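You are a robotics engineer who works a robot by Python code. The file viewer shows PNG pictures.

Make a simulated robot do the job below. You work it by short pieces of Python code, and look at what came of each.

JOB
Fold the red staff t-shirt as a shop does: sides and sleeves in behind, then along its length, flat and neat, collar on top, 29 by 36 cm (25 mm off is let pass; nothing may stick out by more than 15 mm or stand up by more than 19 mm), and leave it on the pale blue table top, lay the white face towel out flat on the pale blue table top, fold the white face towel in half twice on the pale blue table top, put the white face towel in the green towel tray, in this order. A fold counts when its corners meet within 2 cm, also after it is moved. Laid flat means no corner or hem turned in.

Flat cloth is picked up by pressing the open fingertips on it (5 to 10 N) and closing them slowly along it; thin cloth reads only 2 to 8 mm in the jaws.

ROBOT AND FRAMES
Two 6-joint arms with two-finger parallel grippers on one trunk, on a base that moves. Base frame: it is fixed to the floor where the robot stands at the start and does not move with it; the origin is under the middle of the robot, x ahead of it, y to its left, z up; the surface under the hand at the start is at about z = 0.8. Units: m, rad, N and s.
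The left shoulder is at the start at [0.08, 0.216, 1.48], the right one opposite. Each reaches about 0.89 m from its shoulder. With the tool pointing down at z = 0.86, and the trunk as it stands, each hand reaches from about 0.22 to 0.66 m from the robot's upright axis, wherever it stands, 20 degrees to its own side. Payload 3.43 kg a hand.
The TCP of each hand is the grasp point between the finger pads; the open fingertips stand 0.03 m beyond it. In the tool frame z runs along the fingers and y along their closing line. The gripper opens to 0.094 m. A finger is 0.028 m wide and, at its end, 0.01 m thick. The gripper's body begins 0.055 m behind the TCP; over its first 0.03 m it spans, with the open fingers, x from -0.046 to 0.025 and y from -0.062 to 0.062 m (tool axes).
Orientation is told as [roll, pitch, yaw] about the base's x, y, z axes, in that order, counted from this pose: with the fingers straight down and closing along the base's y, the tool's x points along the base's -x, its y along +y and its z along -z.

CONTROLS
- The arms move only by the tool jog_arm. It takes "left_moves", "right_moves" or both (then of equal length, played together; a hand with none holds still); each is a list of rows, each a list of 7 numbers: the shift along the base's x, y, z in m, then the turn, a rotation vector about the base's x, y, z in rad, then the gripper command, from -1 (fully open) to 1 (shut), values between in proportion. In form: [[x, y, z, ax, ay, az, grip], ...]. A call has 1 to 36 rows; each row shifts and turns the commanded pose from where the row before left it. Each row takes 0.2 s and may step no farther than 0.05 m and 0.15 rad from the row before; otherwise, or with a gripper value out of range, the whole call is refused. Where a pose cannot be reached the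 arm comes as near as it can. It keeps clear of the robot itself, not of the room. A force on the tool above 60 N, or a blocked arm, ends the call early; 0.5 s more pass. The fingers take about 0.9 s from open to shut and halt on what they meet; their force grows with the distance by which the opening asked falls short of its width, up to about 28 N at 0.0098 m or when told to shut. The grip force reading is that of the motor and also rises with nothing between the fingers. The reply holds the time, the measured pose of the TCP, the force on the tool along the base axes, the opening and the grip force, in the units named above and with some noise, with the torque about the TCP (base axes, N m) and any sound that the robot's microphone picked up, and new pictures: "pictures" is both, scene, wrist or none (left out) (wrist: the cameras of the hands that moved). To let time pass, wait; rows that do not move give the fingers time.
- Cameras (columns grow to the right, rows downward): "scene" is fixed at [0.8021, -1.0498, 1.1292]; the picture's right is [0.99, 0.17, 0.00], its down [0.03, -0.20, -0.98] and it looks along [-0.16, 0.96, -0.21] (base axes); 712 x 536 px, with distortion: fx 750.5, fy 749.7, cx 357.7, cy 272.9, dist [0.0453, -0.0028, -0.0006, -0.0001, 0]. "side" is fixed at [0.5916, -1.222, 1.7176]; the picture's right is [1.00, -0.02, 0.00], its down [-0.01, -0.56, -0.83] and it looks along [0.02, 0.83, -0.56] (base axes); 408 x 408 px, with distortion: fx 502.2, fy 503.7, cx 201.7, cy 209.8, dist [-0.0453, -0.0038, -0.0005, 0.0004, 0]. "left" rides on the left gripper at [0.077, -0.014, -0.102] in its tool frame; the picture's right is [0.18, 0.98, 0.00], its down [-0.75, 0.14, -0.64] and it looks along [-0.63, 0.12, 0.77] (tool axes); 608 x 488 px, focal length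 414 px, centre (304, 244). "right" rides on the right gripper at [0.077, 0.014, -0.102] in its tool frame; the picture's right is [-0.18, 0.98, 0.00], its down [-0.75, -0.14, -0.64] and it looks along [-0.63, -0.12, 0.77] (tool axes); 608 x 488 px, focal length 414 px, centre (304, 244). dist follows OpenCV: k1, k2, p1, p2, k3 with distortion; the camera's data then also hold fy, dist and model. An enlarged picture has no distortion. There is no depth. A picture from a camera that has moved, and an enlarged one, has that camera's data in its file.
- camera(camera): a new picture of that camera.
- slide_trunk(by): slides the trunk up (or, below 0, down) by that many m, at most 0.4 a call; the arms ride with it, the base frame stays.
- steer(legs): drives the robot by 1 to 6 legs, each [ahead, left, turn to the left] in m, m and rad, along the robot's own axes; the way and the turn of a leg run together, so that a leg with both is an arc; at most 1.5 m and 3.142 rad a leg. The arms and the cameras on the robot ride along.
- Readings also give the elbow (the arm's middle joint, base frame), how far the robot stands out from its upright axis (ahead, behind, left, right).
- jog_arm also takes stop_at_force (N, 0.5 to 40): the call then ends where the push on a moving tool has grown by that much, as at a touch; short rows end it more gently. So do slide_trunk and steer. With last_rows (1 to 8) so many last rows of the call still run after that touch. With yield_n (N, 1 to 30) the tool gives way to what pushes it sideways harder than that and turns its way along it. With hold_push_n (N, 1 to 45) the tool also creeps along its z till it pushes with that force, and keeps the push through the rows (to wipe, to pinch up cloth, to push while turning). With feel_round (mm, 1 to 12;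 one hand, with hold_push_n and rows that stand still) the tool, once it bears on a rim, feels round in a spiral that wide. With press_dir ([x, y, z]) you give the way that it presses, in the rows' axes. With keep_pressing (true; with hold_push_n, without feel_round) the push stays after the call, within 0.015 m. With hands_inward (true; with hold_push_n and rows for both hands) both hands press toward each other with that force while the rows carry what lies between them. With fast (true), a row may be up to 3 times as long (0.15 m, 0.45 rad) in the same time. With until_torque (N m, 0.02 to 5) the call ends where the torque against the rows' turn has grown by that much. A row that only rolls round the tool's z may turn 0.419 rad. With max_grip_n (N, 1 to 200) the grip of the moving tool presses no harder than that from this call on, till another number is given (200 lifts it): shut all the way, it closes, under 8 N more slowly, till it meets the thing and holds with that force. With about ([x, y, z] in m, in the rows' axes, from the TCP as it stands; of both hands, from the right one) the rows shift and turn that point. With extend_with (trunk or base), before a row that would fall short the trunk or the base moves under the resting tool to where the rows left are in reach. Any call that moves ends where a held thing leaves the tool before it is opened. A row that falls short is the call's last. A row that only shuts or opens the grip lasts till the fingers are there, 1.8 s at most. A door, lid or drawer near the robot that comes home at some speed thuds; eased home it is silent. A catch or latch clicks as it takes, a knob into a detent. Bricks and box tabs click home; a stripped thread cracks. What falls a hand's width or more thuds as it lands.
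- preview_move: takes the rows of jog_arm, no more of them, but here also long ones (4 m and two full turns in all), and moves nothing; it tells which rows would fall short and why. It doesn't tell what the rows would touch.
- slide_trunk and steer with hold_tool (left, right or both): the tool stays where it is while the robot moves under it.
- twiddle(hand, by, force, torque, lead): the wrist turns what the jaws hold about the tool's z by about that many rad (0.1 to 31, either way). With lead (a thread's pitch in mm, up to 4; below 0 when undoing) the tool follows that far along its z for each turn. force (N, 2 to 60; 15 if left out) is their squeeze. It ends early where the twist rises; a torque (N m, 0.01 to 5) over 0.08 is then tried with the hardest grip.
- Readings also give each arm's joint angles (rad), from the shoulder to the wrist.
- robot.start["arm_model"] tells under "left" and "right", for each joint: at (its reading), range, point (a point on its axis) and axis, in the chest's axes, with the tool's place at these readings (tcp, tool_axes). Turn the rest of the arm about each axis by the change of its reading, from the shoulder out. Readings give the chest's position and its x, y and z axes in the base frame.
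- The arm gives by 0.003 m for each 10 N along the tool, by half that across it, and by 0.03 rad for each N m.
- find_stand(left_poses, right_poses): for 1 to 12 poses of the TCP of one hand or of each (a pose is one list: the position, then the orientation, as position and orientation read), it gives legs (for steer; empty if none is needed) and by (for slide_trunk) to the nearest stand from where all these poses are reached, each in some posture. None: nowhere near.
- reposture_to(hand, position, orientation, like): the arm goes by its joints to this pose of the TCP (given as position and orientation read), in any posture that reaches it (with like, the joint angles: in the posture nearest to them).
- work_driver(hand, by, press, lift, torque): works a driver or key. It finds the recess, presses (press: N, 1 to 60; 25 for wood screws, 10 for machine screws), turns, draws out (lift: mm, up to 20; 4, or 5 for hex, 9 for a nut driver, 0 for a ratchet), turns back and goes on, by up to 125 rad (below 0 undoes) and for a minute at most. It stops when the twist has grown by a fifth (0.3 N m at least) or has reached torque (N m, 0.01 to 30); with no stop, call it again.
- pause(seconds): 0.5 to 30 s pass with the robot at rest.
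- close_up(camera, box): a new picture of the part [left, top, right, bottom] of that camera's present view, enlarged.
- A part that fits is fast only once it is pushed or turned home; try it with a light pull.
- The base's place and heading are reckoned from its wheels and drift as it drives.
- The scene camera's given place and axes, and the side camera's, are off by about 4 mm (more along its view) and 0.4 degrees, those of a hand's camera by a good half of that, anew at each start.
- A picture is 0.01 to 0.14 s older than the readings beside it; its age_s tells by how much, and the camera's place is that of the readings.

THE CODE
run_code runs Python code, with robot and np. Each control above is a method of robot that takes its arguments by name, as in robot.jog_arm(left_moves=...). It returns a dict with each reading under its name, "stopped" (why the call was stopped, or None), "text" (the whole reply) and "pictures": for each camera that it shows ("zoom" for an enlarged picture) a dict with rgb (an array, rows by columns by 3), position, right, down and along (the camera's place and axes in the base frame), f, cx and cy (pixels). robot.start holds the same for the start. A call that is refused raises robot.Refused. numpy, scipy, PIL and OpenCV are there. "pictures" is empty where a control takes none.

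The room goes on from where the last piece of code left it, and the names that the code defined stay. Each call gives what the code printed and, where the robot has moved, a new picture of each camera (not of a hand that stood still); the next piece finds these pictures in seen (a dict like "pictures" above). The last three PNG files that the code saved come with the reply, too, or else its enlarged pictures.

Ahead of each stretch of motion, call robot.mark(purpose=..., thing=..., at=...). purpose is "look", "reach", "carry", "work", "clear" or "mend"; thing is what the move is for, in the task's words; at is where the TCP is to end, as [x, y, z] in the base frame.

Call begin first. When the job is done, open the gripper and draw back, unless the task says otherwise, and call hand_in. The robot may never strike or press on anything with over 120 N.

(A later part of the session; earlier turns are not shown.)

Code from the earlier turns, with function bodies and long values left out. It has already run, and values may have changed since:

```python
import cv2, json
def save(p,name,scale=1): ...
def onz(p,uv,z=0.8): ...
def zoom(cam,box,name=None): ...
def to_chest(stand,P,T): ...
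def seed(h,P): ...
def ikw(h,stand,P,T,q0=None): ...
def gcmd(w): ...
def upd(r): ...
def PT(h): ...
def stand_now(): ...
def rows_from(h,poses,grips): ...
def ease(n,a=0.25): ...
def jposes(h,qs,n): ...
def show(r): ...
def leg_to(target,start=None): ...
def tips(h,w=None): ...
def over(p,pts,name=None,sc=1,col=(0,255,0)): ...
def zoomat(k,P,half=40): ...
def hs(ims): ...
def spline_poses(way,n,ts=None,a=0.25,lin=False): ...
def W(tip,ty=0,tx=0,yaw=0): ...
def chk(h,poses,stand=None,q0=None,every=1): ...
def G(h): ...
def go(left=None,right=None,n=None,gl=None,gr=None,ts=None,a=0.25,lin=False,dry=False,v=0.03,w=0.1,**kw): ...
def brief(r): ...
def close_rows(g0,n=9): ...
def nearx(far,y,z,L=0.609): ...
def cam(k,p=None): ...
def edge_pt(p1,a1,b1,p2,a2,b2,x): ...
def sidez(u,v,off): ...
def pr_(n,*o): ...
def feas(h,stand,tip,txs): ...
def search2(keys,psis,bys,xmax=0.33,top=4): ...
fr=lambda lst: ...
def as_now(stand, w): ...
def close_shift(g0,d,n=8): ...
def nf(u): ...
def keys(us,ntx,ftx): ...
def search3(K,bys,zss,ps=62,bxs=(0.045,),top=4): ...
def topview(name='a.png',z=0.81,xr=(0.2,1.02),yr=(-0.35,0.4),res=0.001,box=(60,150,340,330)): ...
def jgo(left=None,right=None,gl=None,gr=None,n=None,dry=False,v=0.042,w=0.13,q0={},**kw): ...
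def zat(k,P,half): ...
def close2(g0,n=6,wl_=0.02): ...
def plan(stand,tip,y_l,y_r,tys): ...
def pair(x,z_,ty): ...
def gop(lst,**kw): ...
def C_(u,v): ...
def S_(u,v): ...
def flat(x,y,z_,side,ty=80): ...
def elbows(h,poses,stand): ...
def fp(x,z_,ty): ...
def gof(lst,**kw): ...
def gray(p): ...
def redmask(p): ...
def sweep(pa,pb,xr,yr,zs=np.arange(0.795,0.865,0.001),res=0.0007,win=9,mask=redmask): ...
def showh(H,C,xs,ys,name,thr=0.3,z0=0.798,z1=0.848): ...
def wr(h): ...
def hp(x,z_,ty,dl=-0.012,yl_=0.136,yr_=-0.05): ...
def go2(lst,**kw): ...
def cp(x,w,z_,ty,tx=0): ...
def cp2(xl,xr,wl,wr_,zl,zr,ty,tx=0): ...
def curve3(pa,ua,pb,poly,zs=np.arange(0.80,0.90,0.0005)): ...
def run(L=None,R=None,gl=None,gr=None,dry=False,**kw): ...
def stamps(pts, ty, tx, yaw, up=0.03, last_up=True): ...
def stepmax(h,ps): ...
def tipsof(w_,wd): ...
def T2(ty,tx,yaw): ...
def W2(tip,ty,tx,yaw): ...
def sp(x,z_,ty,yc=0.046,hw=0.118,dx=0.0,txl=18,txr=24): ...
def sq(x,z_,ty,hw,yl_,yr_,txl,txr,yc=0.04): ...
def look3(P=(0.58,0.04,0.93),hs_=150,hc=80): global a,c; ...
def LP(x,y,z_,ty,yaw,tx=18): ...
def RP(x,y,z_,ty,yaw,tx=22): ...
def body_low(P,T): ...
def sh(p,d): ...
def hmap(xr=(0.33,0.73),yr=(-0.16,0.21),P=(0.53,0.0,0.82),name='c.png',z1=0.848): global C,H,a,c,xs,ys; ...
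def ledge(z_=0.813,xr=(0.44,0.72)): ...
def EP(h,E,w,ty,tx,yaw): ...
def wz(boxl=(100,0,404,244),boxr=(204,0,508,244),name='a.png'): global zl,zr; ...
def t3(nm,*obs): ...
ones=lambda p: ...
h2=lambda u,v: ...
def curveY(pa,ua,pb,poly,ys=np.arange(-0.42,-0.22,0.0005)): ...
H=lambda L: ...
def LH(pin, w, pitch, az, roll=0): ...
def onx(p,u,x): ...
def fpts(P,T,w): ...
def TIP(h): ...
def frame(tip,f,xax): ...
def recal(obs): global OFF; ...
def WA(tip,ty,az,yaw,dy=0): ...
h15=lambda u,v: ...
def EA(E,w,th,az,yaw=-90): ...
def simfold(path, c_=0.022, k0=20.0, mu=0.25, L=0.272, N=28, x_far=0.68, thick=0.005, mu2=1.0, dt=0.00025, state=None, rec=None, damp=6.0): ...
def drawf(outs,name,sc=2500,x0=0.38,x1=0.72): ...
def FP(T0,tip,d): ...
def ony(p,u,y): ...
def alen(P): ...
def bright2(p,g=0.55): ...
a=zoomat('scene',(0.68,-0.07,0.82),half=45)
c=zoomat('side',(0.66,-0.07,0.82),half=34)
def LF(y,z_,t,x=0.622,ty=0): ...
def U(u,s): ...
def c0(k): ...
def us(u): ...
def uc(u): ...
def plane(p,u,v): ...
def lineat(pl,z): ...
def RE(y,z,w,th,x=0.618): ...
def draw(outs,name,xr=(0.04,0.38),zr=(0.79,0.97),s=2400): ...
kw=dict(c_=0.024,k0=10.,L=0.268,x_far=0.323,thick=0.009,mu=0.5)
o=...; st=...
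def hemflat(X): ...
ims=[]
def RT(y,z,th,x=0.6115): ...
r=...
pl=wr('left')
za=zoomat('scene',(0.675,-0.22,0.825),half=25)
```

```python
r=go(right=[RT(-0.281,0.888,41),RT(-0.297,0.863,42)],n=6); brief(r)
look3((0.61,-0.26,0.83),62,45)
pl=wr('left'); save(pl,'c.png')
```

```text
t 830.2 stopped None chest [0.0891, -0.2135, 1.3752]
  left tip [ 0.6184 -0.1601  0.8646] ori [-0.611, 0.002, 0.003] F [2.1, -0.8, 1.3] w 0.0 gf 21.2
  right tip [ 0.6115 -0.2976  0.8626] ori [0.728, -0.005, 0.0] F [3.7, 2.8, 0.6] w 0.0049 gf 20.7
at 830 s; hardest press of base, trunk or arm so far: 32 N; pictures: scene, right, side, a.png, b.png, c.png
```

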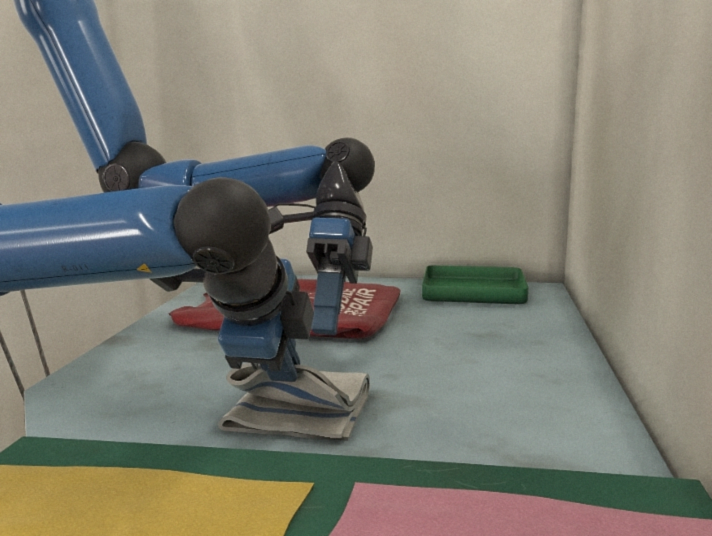

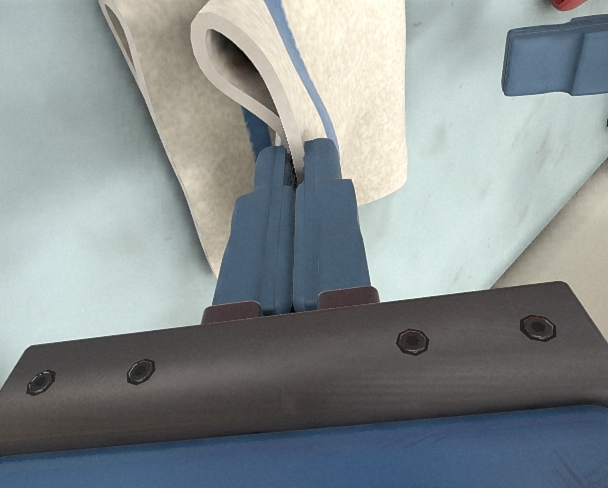

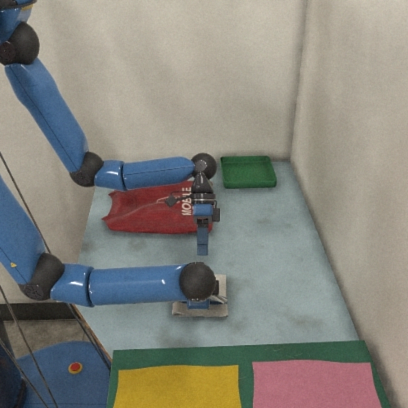

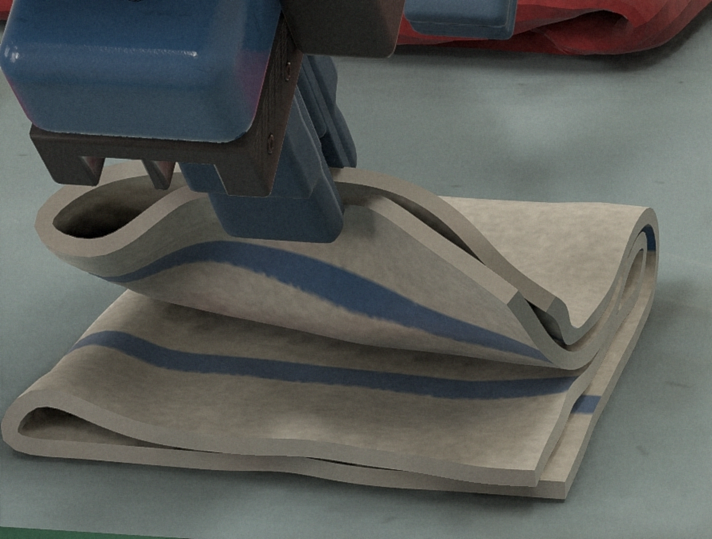

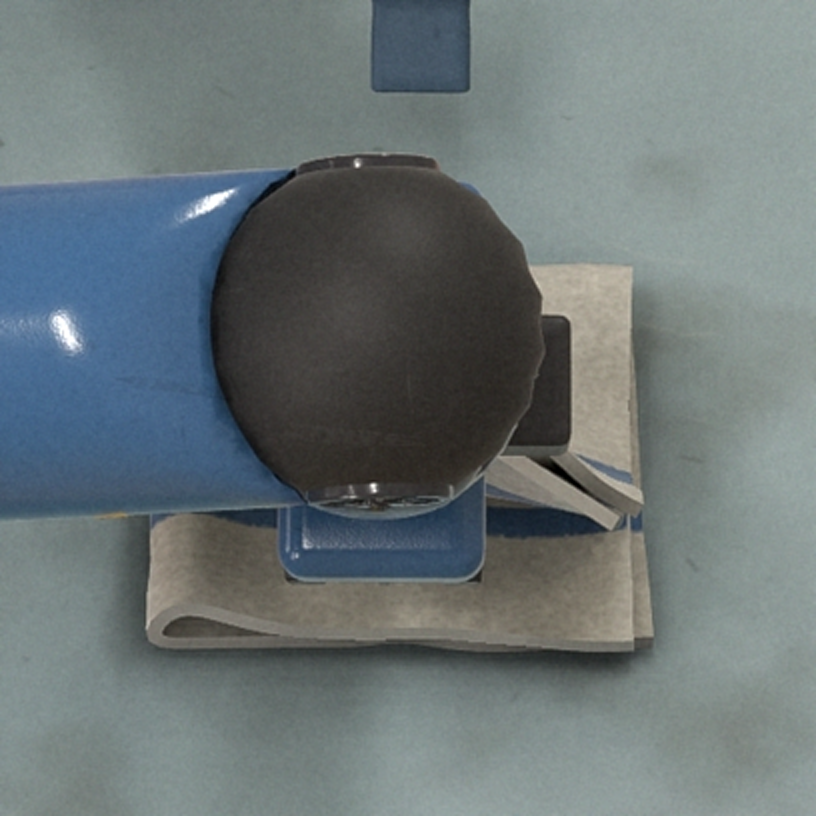

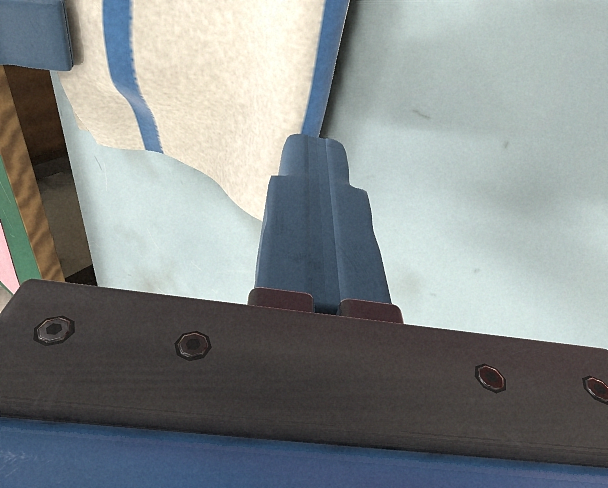

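```python
print('side nose',[onz(c,U((632,266),2),z)[:2].round(4).tolist() for z in (0.825,0.830,0.835)])
for u in [(348,3),(335,70),(320,135)]:
    print('left nose',[onz(pl,u,z)[:2].round(4).tolist() for z in (0.812,0.818,0.824)])
t3('nose top',(a,(652,207)),(c,U((632,266),2)))
t3('C corner',(a,(511,300)),(c,U((617,523),2)))
t3('B corner',(a,(553,305)),(c,U((643,507),2)))
za=zoomat('scene',(0.67,-0.27,0.822),half=26); save(za,'a.png',1.3)
```

```text
side nose [[0.6766, -0.1936], [0.6762, -0.1993], [0.6757, -0.2049]]
left nose [[0.5711, -0.187], [0.5701, -0.1838], [0.5691, -0.1806]]
left nose [[0.5973, -0.1859], [0.5954, -0.1828], [0.5934, -0.1796]]
left nose [[0.6286, -0.1859], [0.6255, -0.1828], [0.6225, -0.1796]]
nose top [ 0.6761 -0.1986  0.8293] [0.6 0.3]
C corner [ 0.6632 -0.3256  0.8512] [3.1 1.4]
B corner [ 0.6709 -0.3148  0.8463] [3.  1.3]
at 830 s; hardest press of base, trunk or arm so far: 32 N; pictures: a.png
```

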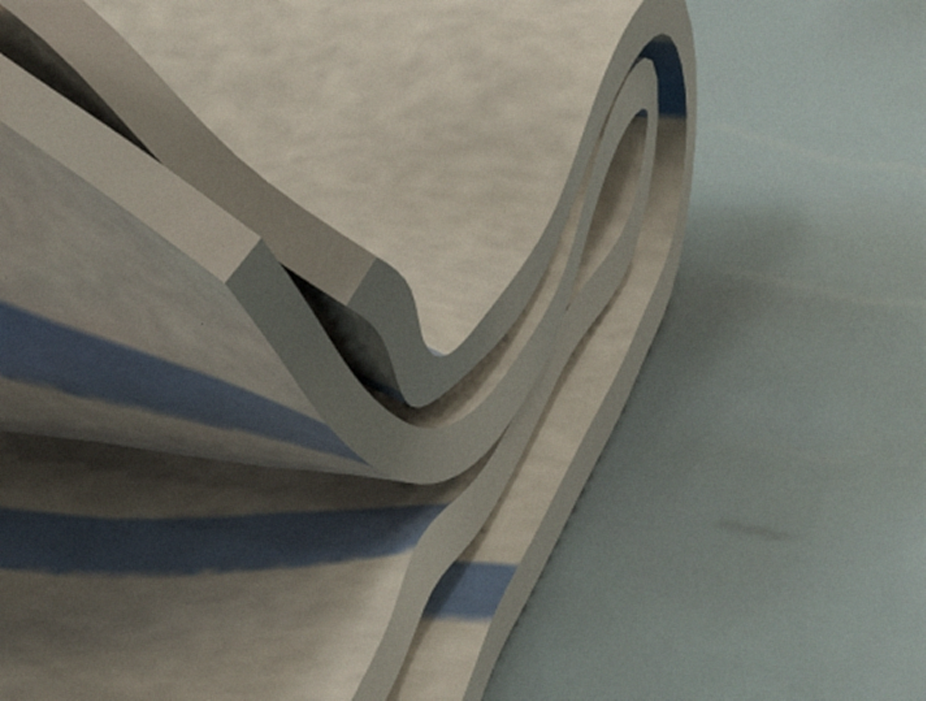

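```python
r=go(right=[RT(-0.3075,0.846,42),RT(-0.3135,0.834,42),RT(-0.3165,0.827,42)],ts=[0,0.42,0.78,1],n=6); brief(r)
look3((0.61,-0.27,0.82),60,40)
```

```text
t 831.9 stopped None chest [0.089, -0.2135, 1.3752]
  left tip [ 0.6184 -0.1602  0.8646] ori [-0.611, 0.002, 0.003] F [2.1, -0.9, 1.1] w 0.0 gf 21.4
  right tip [ 0.6122 -0.3159  0.8271] ori [0.735, -0.003, 0.0] F [-0.1, 2.0, -0.5] w 0.0049 gf 20.3
at 832 s; hardest press of base, trunk or arm so far: 32 N; pictures: scene, right, side, a.png, b.png
```

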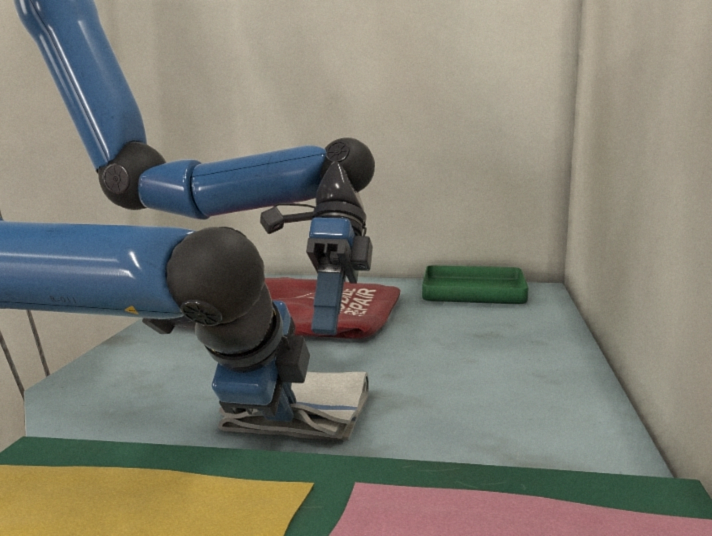

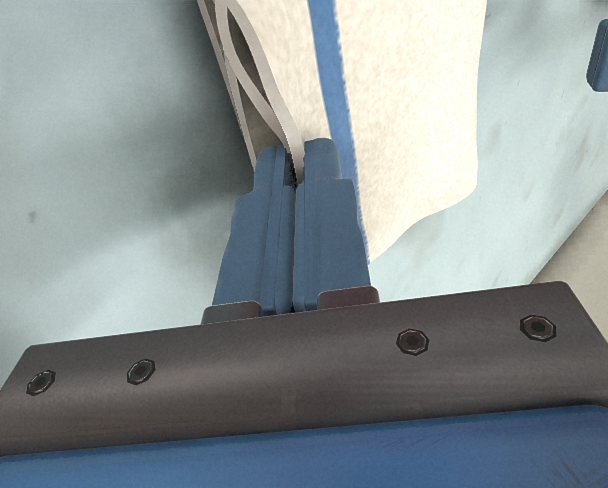

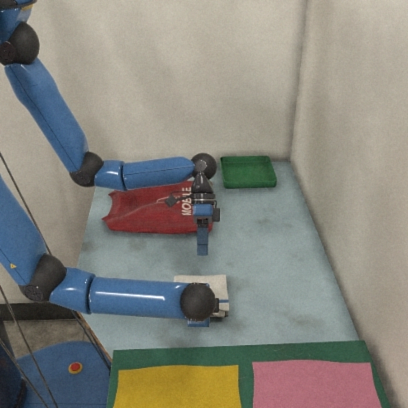

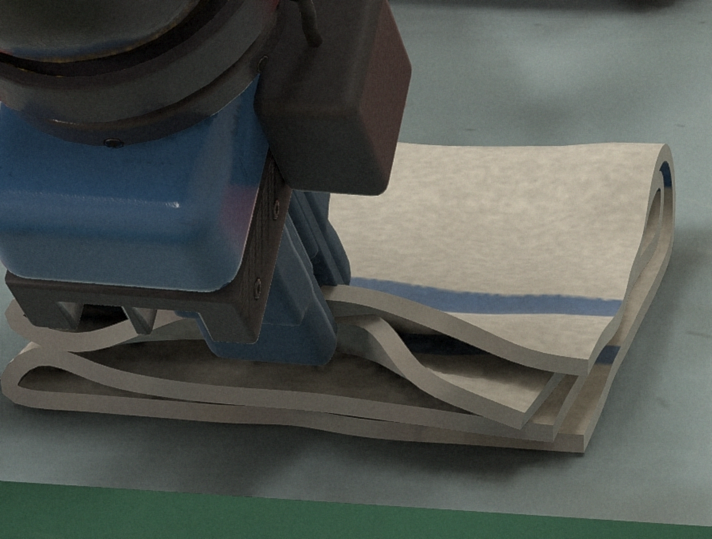

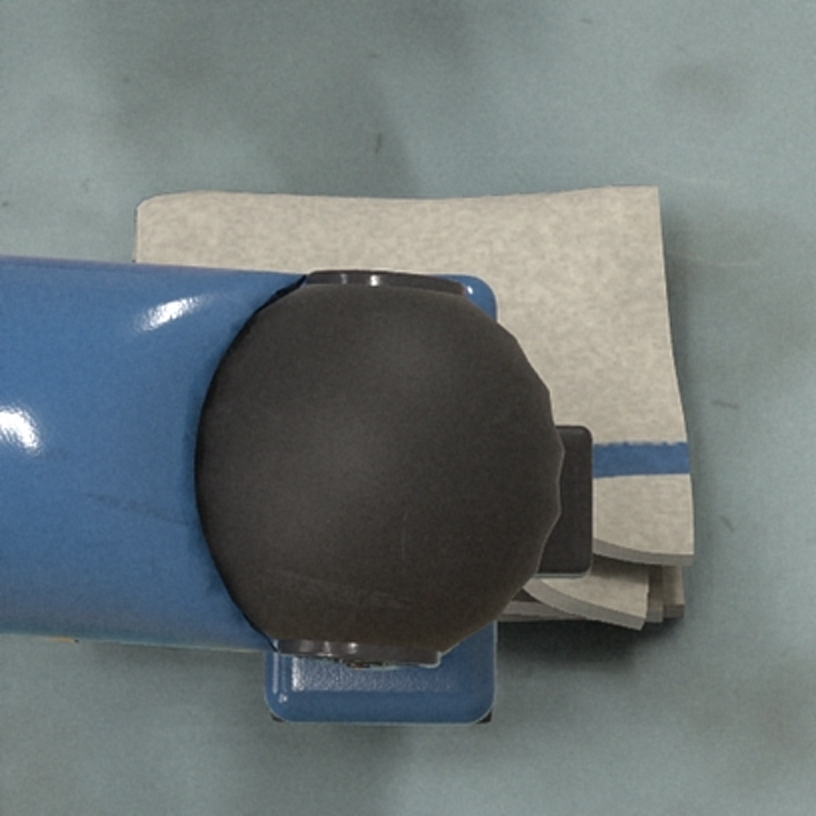

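```python
x=0.612
path=[(-0.3185,0.8253,0.011,42),(-0.322,0.8245,0.020,41),(-0.328,0.8235,0.030,39),(-0.335,0.822,0.040,36),(-0.342,0.8195,0.050,33),(-0.347,0.816,0.058,29),(-0.349,0.812,0.064,26),(-0.349,0.811,0.066,25)]
robot.mark(purpose='clear',thing='white face towel',at=RE(-0.349,0.811,0.066,25,x=x)[0].round(3).tolist())
r=run(R=[RE(y,z,w,th,x=x) for y,z,w,th in path],gr=[gcmd(w) for y,z,w,th in path]); brief(r)
look3((0.61,-0.27,0.82),60,40)
```

```text
t 834.0 stopped None chest [0.0891, -0.2136, 1.3752]
  left tip [ 0.6184 -0.1602  0.8646] ori [-0.611, 0.002, 0.003] F [2.1, -0.7, 1.3] w 0.0 gf 22.1
  right tip [ 0.6115 -0.3191  0.8254] ori [0.44, 0.003, -0.003] F [1.8, -0.7, -1.1] w 0.0643 gf 0.1
at 834 s; hardest press of base, trunk or arm so far: 32 N; pictures: scene, right, side, a.png, b.png
```

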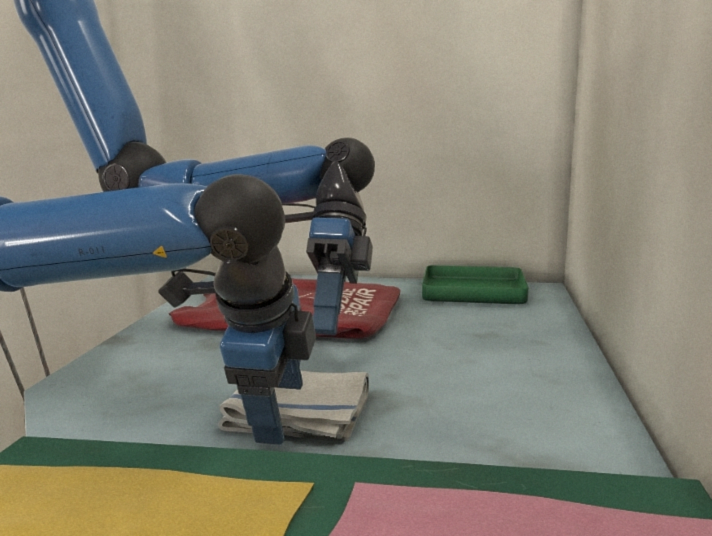

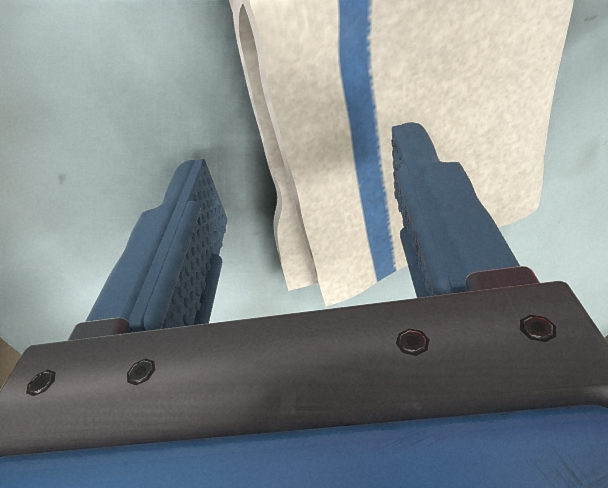

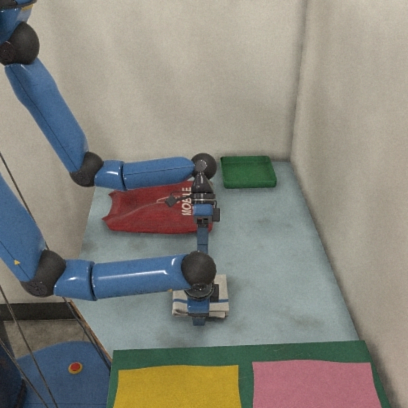

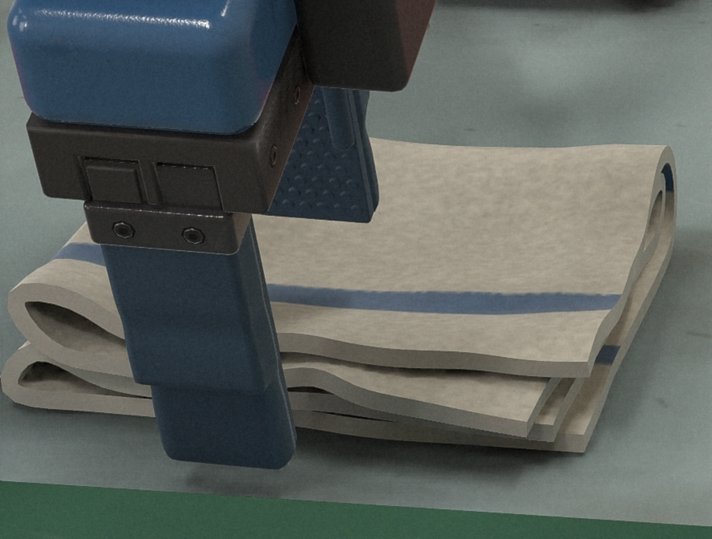

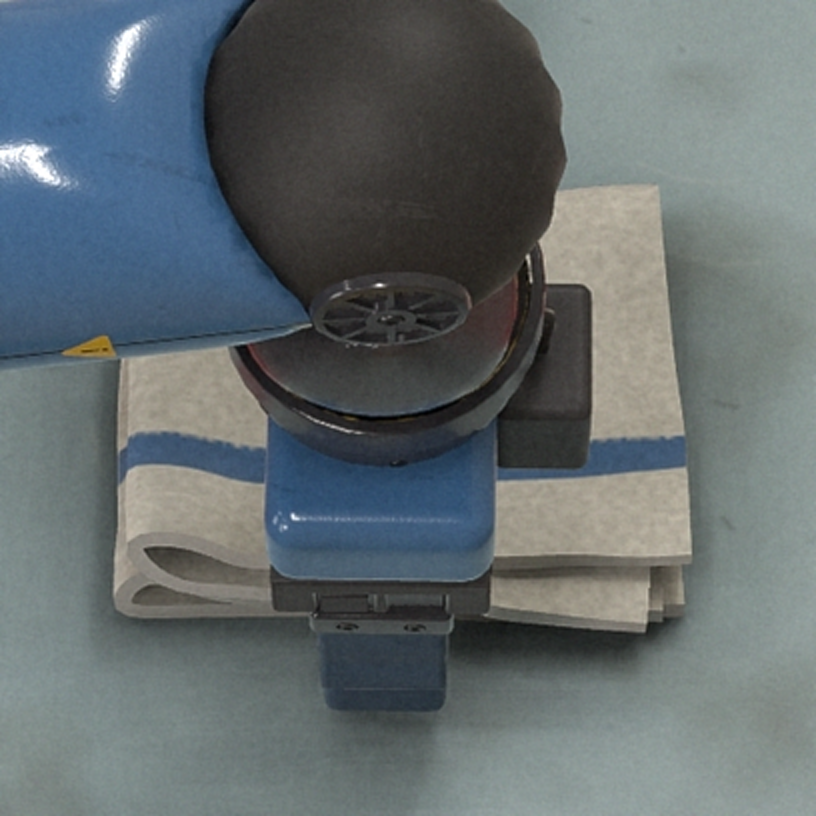

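```python
za=zoomat('scene',(0.665,-0.325,0.812),half=22); zc=zoomat('side',(0.665,-0.325,0.812),half=17)
save(za,'a.png',1.4); save(zc,'b.png',2.4)
K={}
K['B']=t3('B',(a,(589,370)),(c,U((692,560),2)))
K['C']=t3('C',(a,(528,430)),(c,U((646,627),2)))
K['Q']=t3('Q',(a,(554,434)),(c,U((664,614),2)))
K['A']=t3('A',(a,(584,444)),(c,U((685,610),2)))
import itertools
for i,j in itertools.combinations(K,2): d=K[i]-K[j]; print(i,j,round(np.hypot(*d[:2])*1000,1),round(np.linalg.norm(d)*1000,1))
```

```text
B [ 0.6763 -0.3241  0.822 ] [0.6 0.3]
C [ 0.6647 -0.3363  0.8122] [0.8 0.4]
Q [ 0.6694 -0.3287  0.8083] [2.  0.9]
A [ 0.675  -0.323   0.8038] [1.4 0.7]
B C 16.8 19.4
B Q 8.3 16.0
B A 1.7 18.4
C Q 8.9 9.7
C A 16.8 18.8
Q A 8.0 9.2
at 834 s; hardest press of base, trunk or arm so far: 32 N; pictures: a.png, b.png
```

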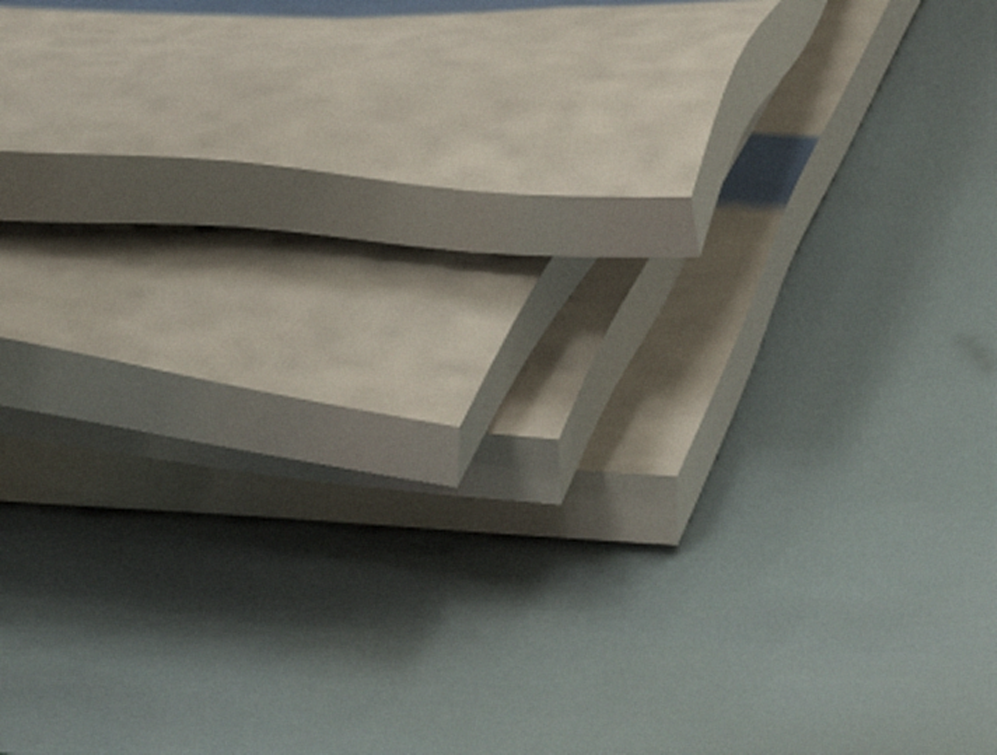

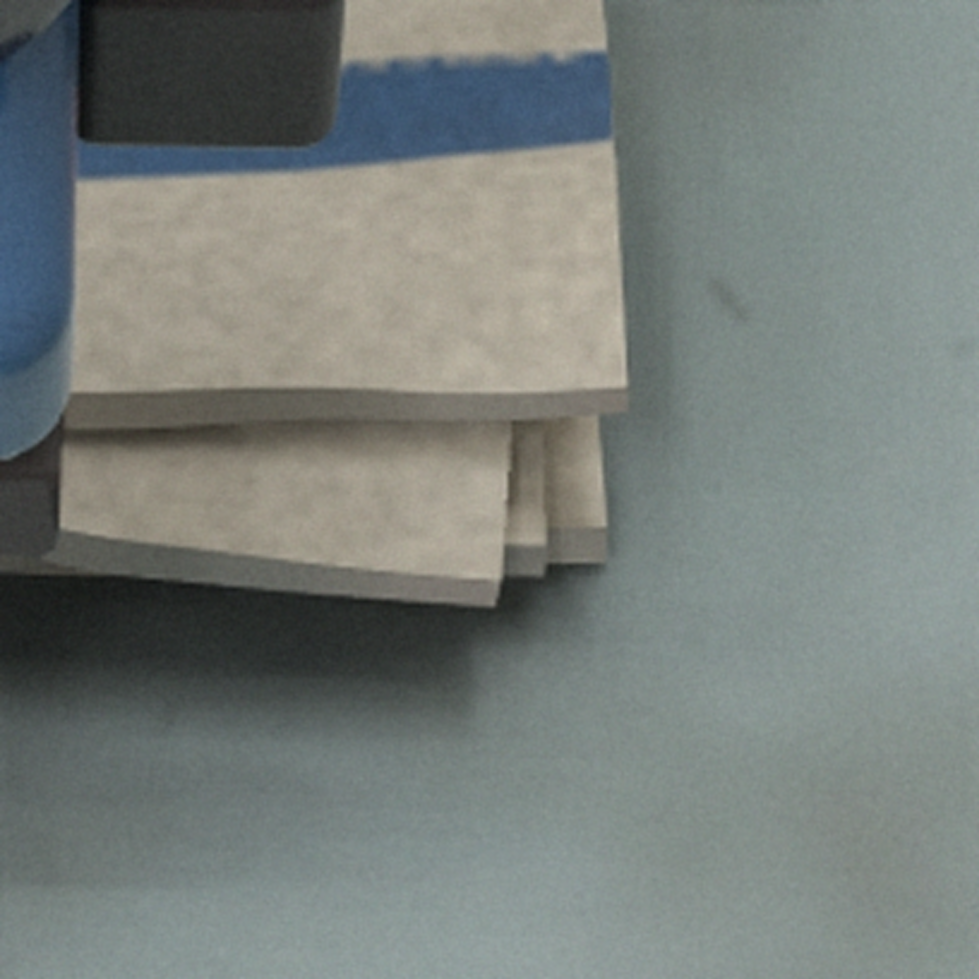

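```python
K={}
for k,(u,v) in dict(B=((695.5,227),(627,399.5)),C=((458.5,457),(497.5,592)),Q=((560,471),(544.5,560)),A=((678.5,511),(607,545))).items():
    K[k]=t3(k,(za,U(u,1.4)),(zc,U(v,2.4)))
for i,j in itertools.combinations(K,2): d=K[i]-K[j]; print(i,j,round(np.hypot(*d[:2])*1000,1),round(np.linalg.norm(d)*1000,1))
zr=zoom('right',(170,0,420,310)); save(zr,'a.png',2)
za2=zoomat('scene',(0.615,-0.325,0.812),half=26); save(bright2(za2,0.7),'b.png',1.4)
```

```text
B [ 0.6761 -0.3238  0.8221] [2.  0.8]
C [ 0.6645 -0.3366  0.8126] [2.6 1.1]
Q [ 0.6691 -0.3295  0.8088] [2.2 0.9]
A [ 0.675  -0.3232  0.8039] [2.2 0.9]
B C 17.3 19.8
B Q 9.0 16.1
B A 1.3 18.2
C Q 8.5 9.3
C A 17.0 19.1
Q A 8.6 9.9
at 834 s; hardest press of base, trunk or arm so far: 32 N; pictures: a.png, b.png
```

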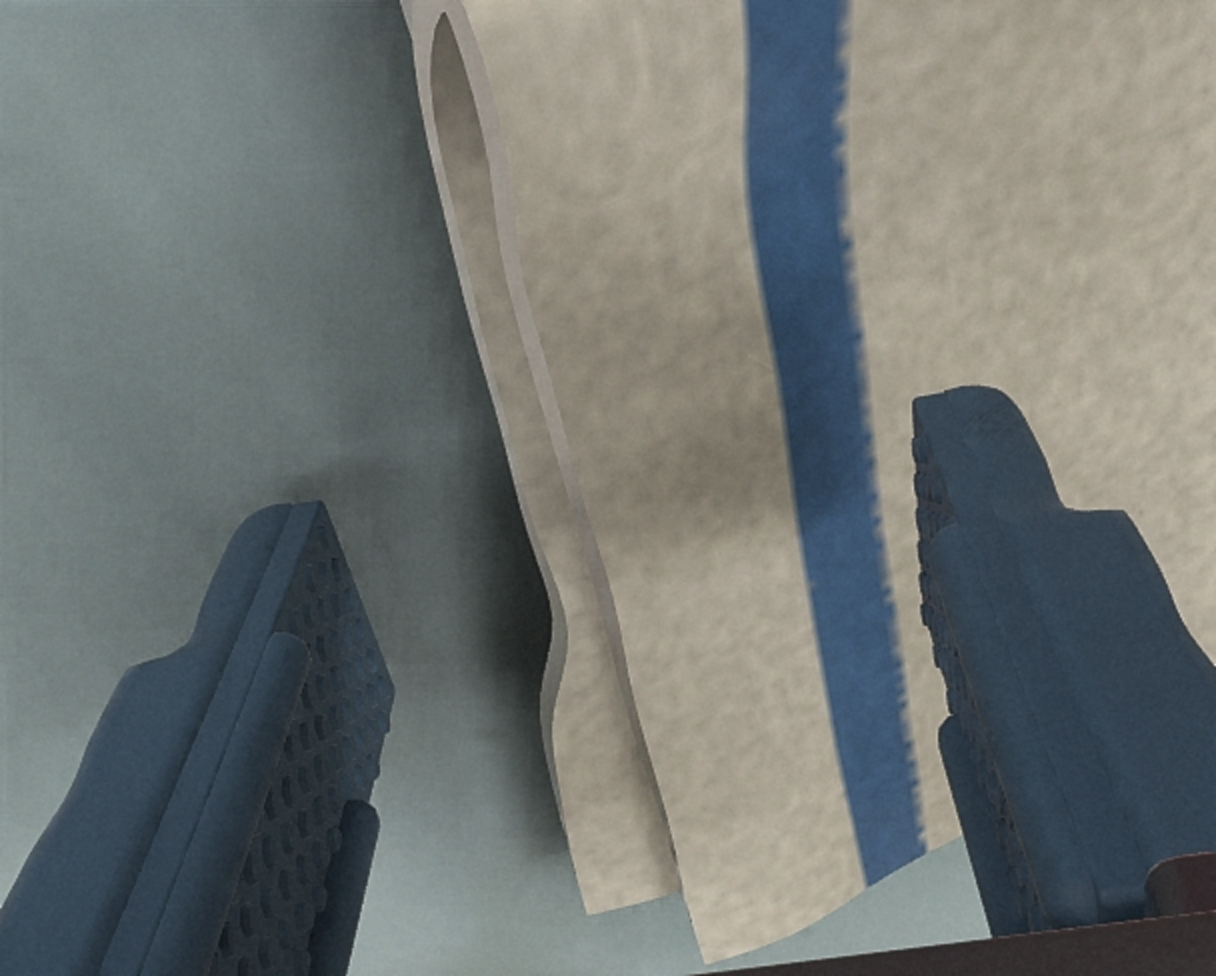

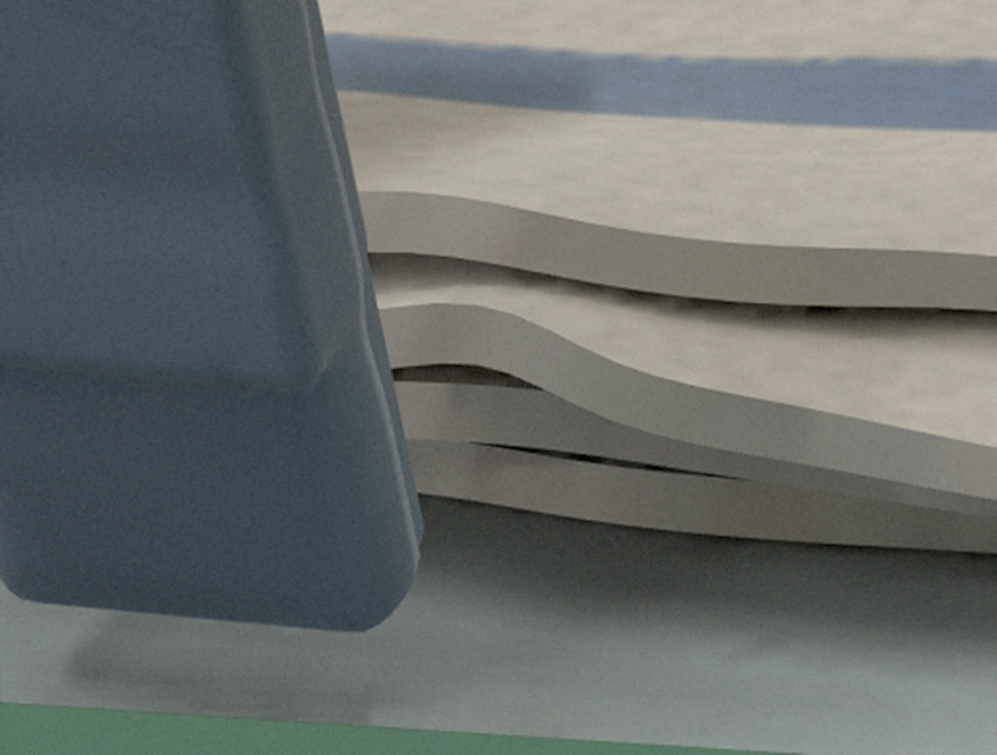

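```python
w=0.0643
robot.mark(purpose='work',thing='white face towel: smooth the corner of the second fold',at=RE(-0.331,0.818,w,25,x=0.668)[0].round(3).tolist())
path=[(0.620,-0.349,0.810),(0.638,-0.348,0.8085),(0.655,-0.3455,0.807),(0.661,-0.341,0.806),(0.661,-0.3365,0.806),(0.661,-0.3342,0.8068),(0.661,-0.3328,0.810),(0.6615,-0.3312,0.815),(0.663,-0.3295,0.820),(0.666,-0.329,0.822),(0.668,-0.329,0.822)]
r=run(R=[RE(y,z,w,25,x=x) for x,y,z in path],gr=gcmd(w)); brief(r)
look3((0.63,-0.29,0.82),50,34)
```

```text
t 836.5 stopped None chest [0.0893, -0.2135, 1.3752]
  left tip [ 0.6185 -0.1601  0.8645] ori [-0.611, 0.002, 0.003] F [2.2, -0.9, 1.3] w 0.0 gf 21.8
  right tip [ 0.6688 -0.2994  0.8359] ori [0.435, 0.003, 0.002] F [0.0, 1.1, -3.1] w 0.0643 gf 0.0
at 837 s; hardest press of base, trunk or arm so far: 32 N; pictures: scene, right, side, a.png, b.png
```

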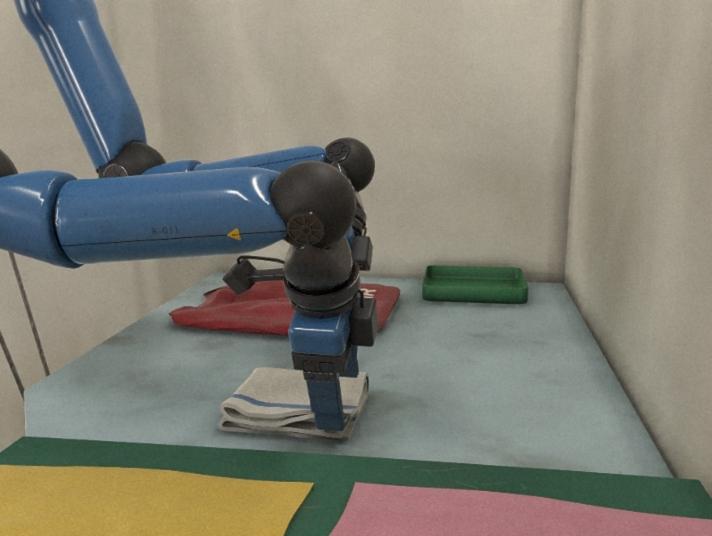

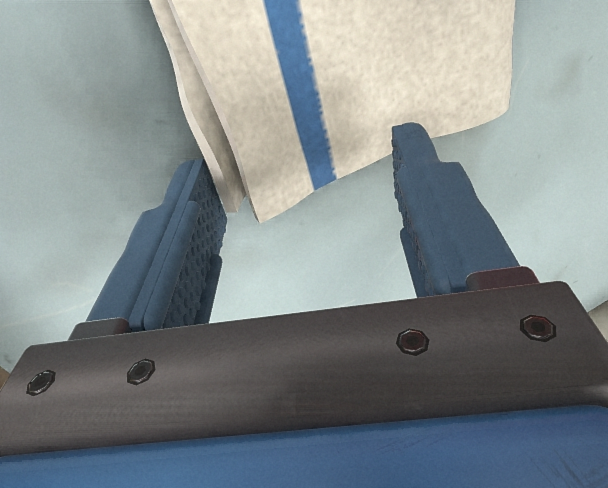

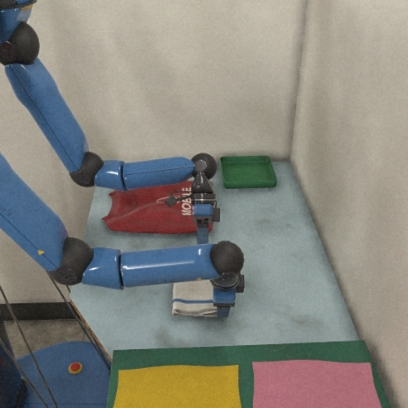

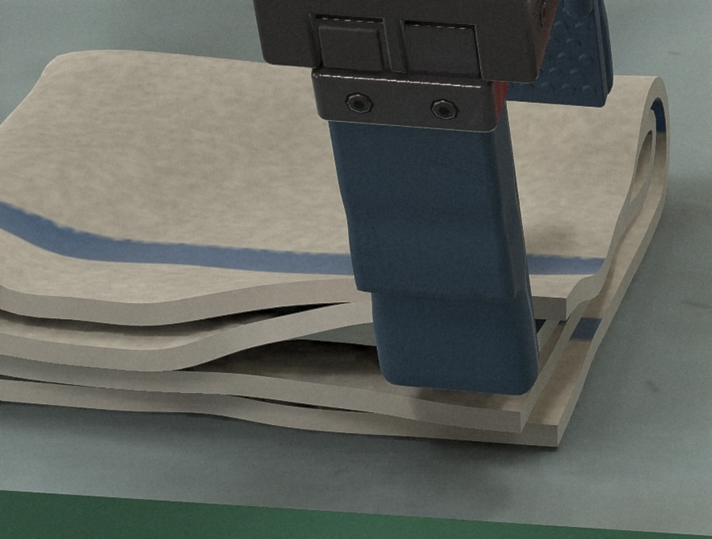

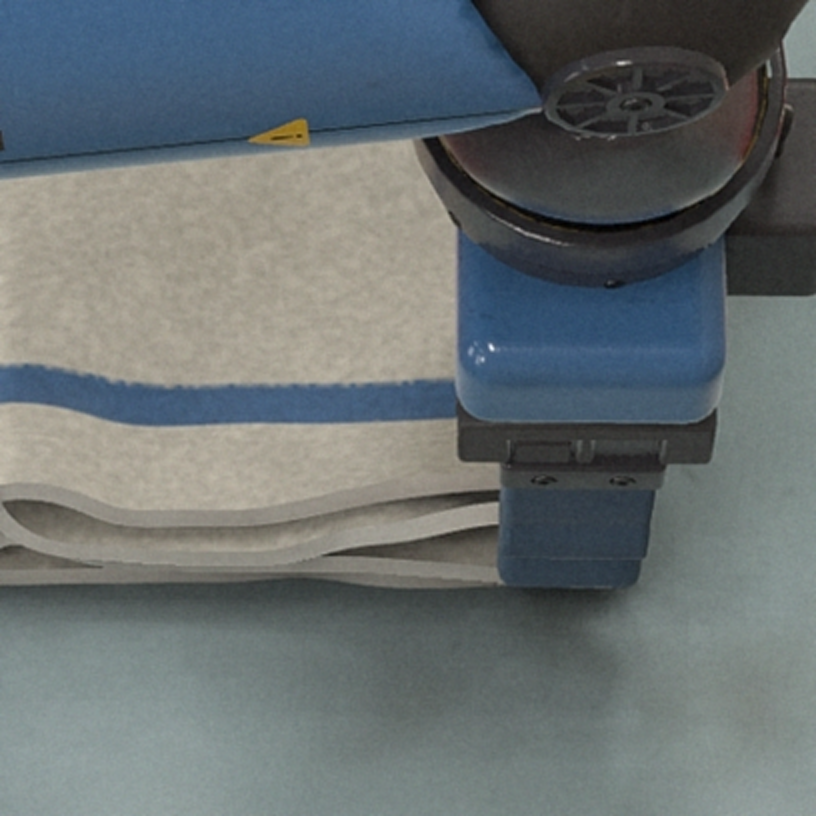

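```python
path=[(0.669,-0.3298,0.819),(0.670,-0.3312,0.814),(0.671,-0.3328,0.8095),(0.671,-0.3348,0.8068),(0.671,-0.339,0.806),(0.667,-0.3435,0.806),(0.652,-0.3455,0.806),(0.633,-0.344,0.806),(0.622,-0.3425,0.806),(0.620,-0.342,0.806)]
r=run(R=[RE(y,z,w,25,x=x) for x,y,z in path],gr=gcmd(w)); brief(r)
look3((0.61,-0.27,0.82),60,40)
za=zoomat('scene',(0.665,-0.325,0.812),half=22); zc=zoomat('side',(0.665,-0.325,0.812),half=17)
save(np.hstack([cv2.resize(za['rgb'],None,fx=1,fy=1),cv2.resize(zc['rgb'],(za['rgb'].shape[0],)*2,interpolation=cv2.INTER_CUBIC)]),'c.png'); print(za['rgb'].shape,zc['rgb'].shape)
```

```text
t 838.7 stopped None chest [0.0889, -0.2135, 1.3752]
  left tip [ 0.6183 -0.1601  0.8647] ori [-0.611, 0.002, 0.003] F [2.1, -1.0, 1.0] w 0.0 gf 21.4
  right tip [ 0.6197 -0.3135  0.8188] ori [0.435, 0.002, 0.002] F [3.3, 1.0, -1.3] w 0.0643 gf 0.1
(539, 712, 3) (408, 408, 3)
at 839 s; hardest press of base, trunk or arm so far: 32 N; pictures: scene, right, side, a.png, b.png, c.png
```

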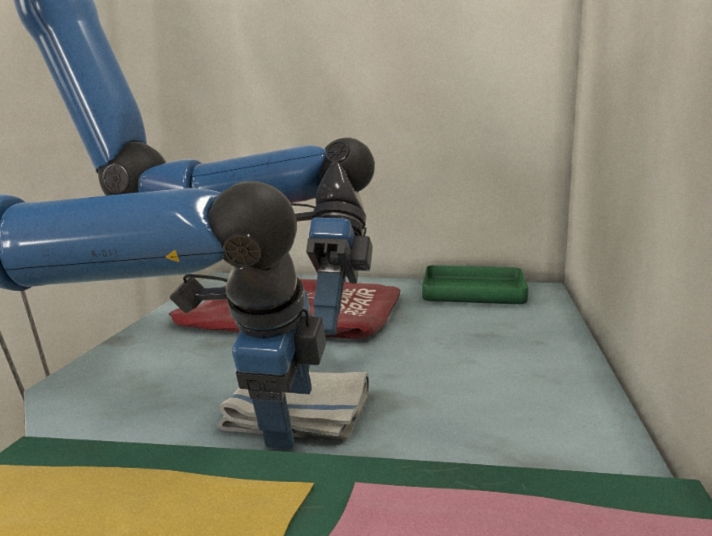

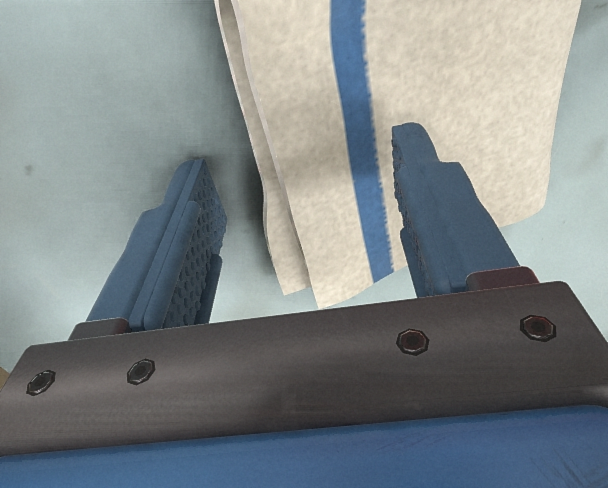

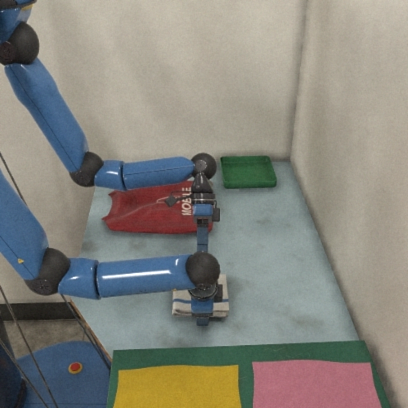

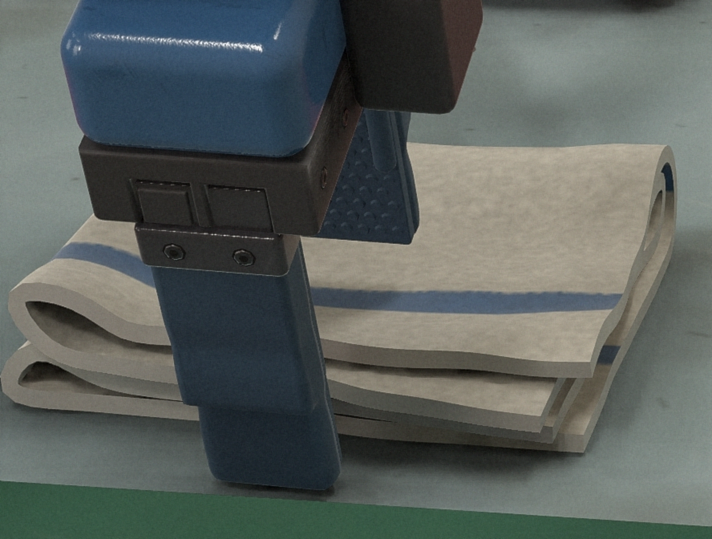

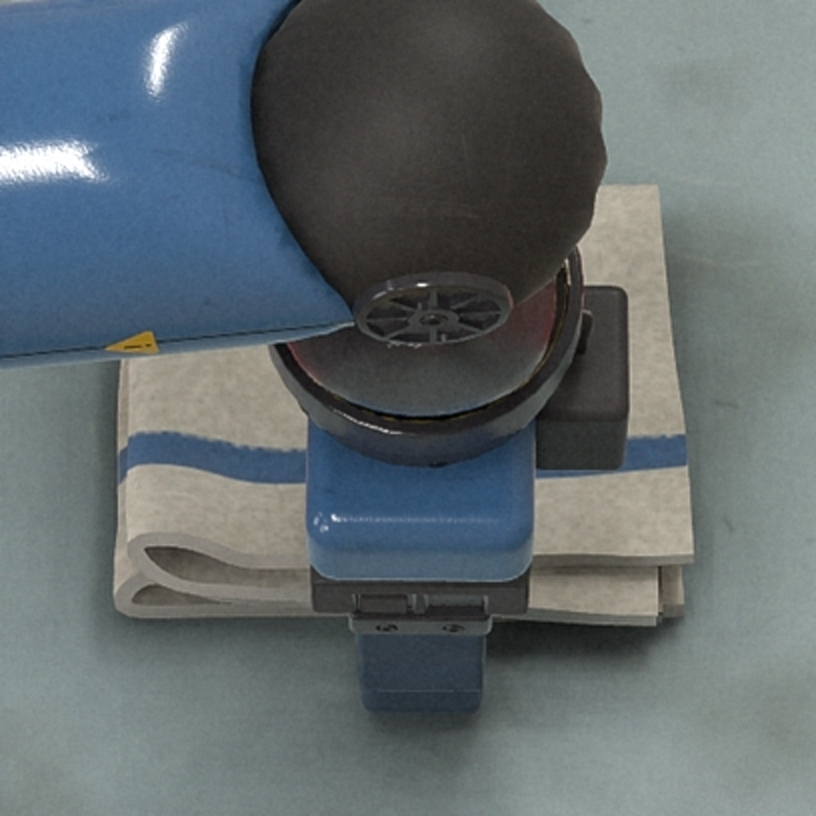

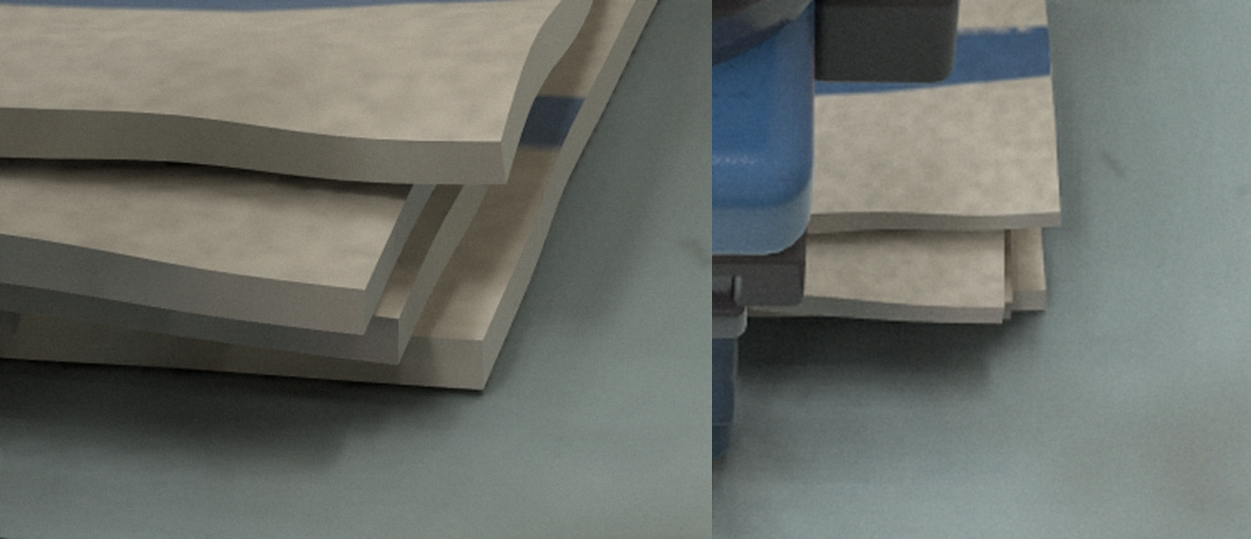

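```python
def corners(d):
    K={}
    for k,(u,v) in d.items(): K[k]=t3(k,(za,u),(zc,U((v[0]-712,v[1]),za['rgb'].shape[0]/408)))
    print([(i+j,round(float(np.hypot(*(K[i]-K[j])[:2]))*1000,1),round(float(np.linalg.norm(K[i]-K[j]))*1000,1)) for i,j in itertools.combinations(K,2)])
    return K
K=corners(dict(B=((502,162),(1060,218.5)),C=((364,312),(1003,315)),Q=((399.5,341),(1011,311)),A=((484,365),(1046,300))))
zr=zoom('right',(170,0,420,310)); save(zr,'a.png',1.6)
pr=wr('right')
for u in [(244,110),(254,150),(262,180),(264,215)]:
    print(u,[onz(pr,u,z)[:2].round(4).tolist() for z in (0.812,0.815,0.818)])
```

```text
B [ 0.6766 -0.3236  0.8221] [2.7 1.1]
C [ 0.6672 -0.3353  0.8134] [2.5 1. ]
Q [ 0.669  -0.3297  0.8085] [1.4 0.6]
A [ 0.675  -0.3233  0.804 ] [2.4 1. ]
[('BC', 15.0, 17.3), ('BQ', 9.7, 16.7), ('BA', 1.6, 18.1), ('CQ', 5.8, 7.6), ('CA', 14.2, 17.1), ('QA', 8.7, 9.8)]
(244, 110) [[0.5922, -0.3265], [0.5911, -0.3272], [0.59, -0.3278]]
(254, 150) [[0.6067, -0.327], [0.6053, -0.3277], [0.6038, -0.3283]]
(262, 180) [[0.619, -0.3273], [0.6173, -0.3279], [0.6156, -0.3286]]
(264, 215) [[0.6337, -0.3304], [0.6317, -0.331], [0.6296, -0.3316]]
at 839 s; hardest press of base, trunk or arm so far: 32 N; pictures: a.png
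```

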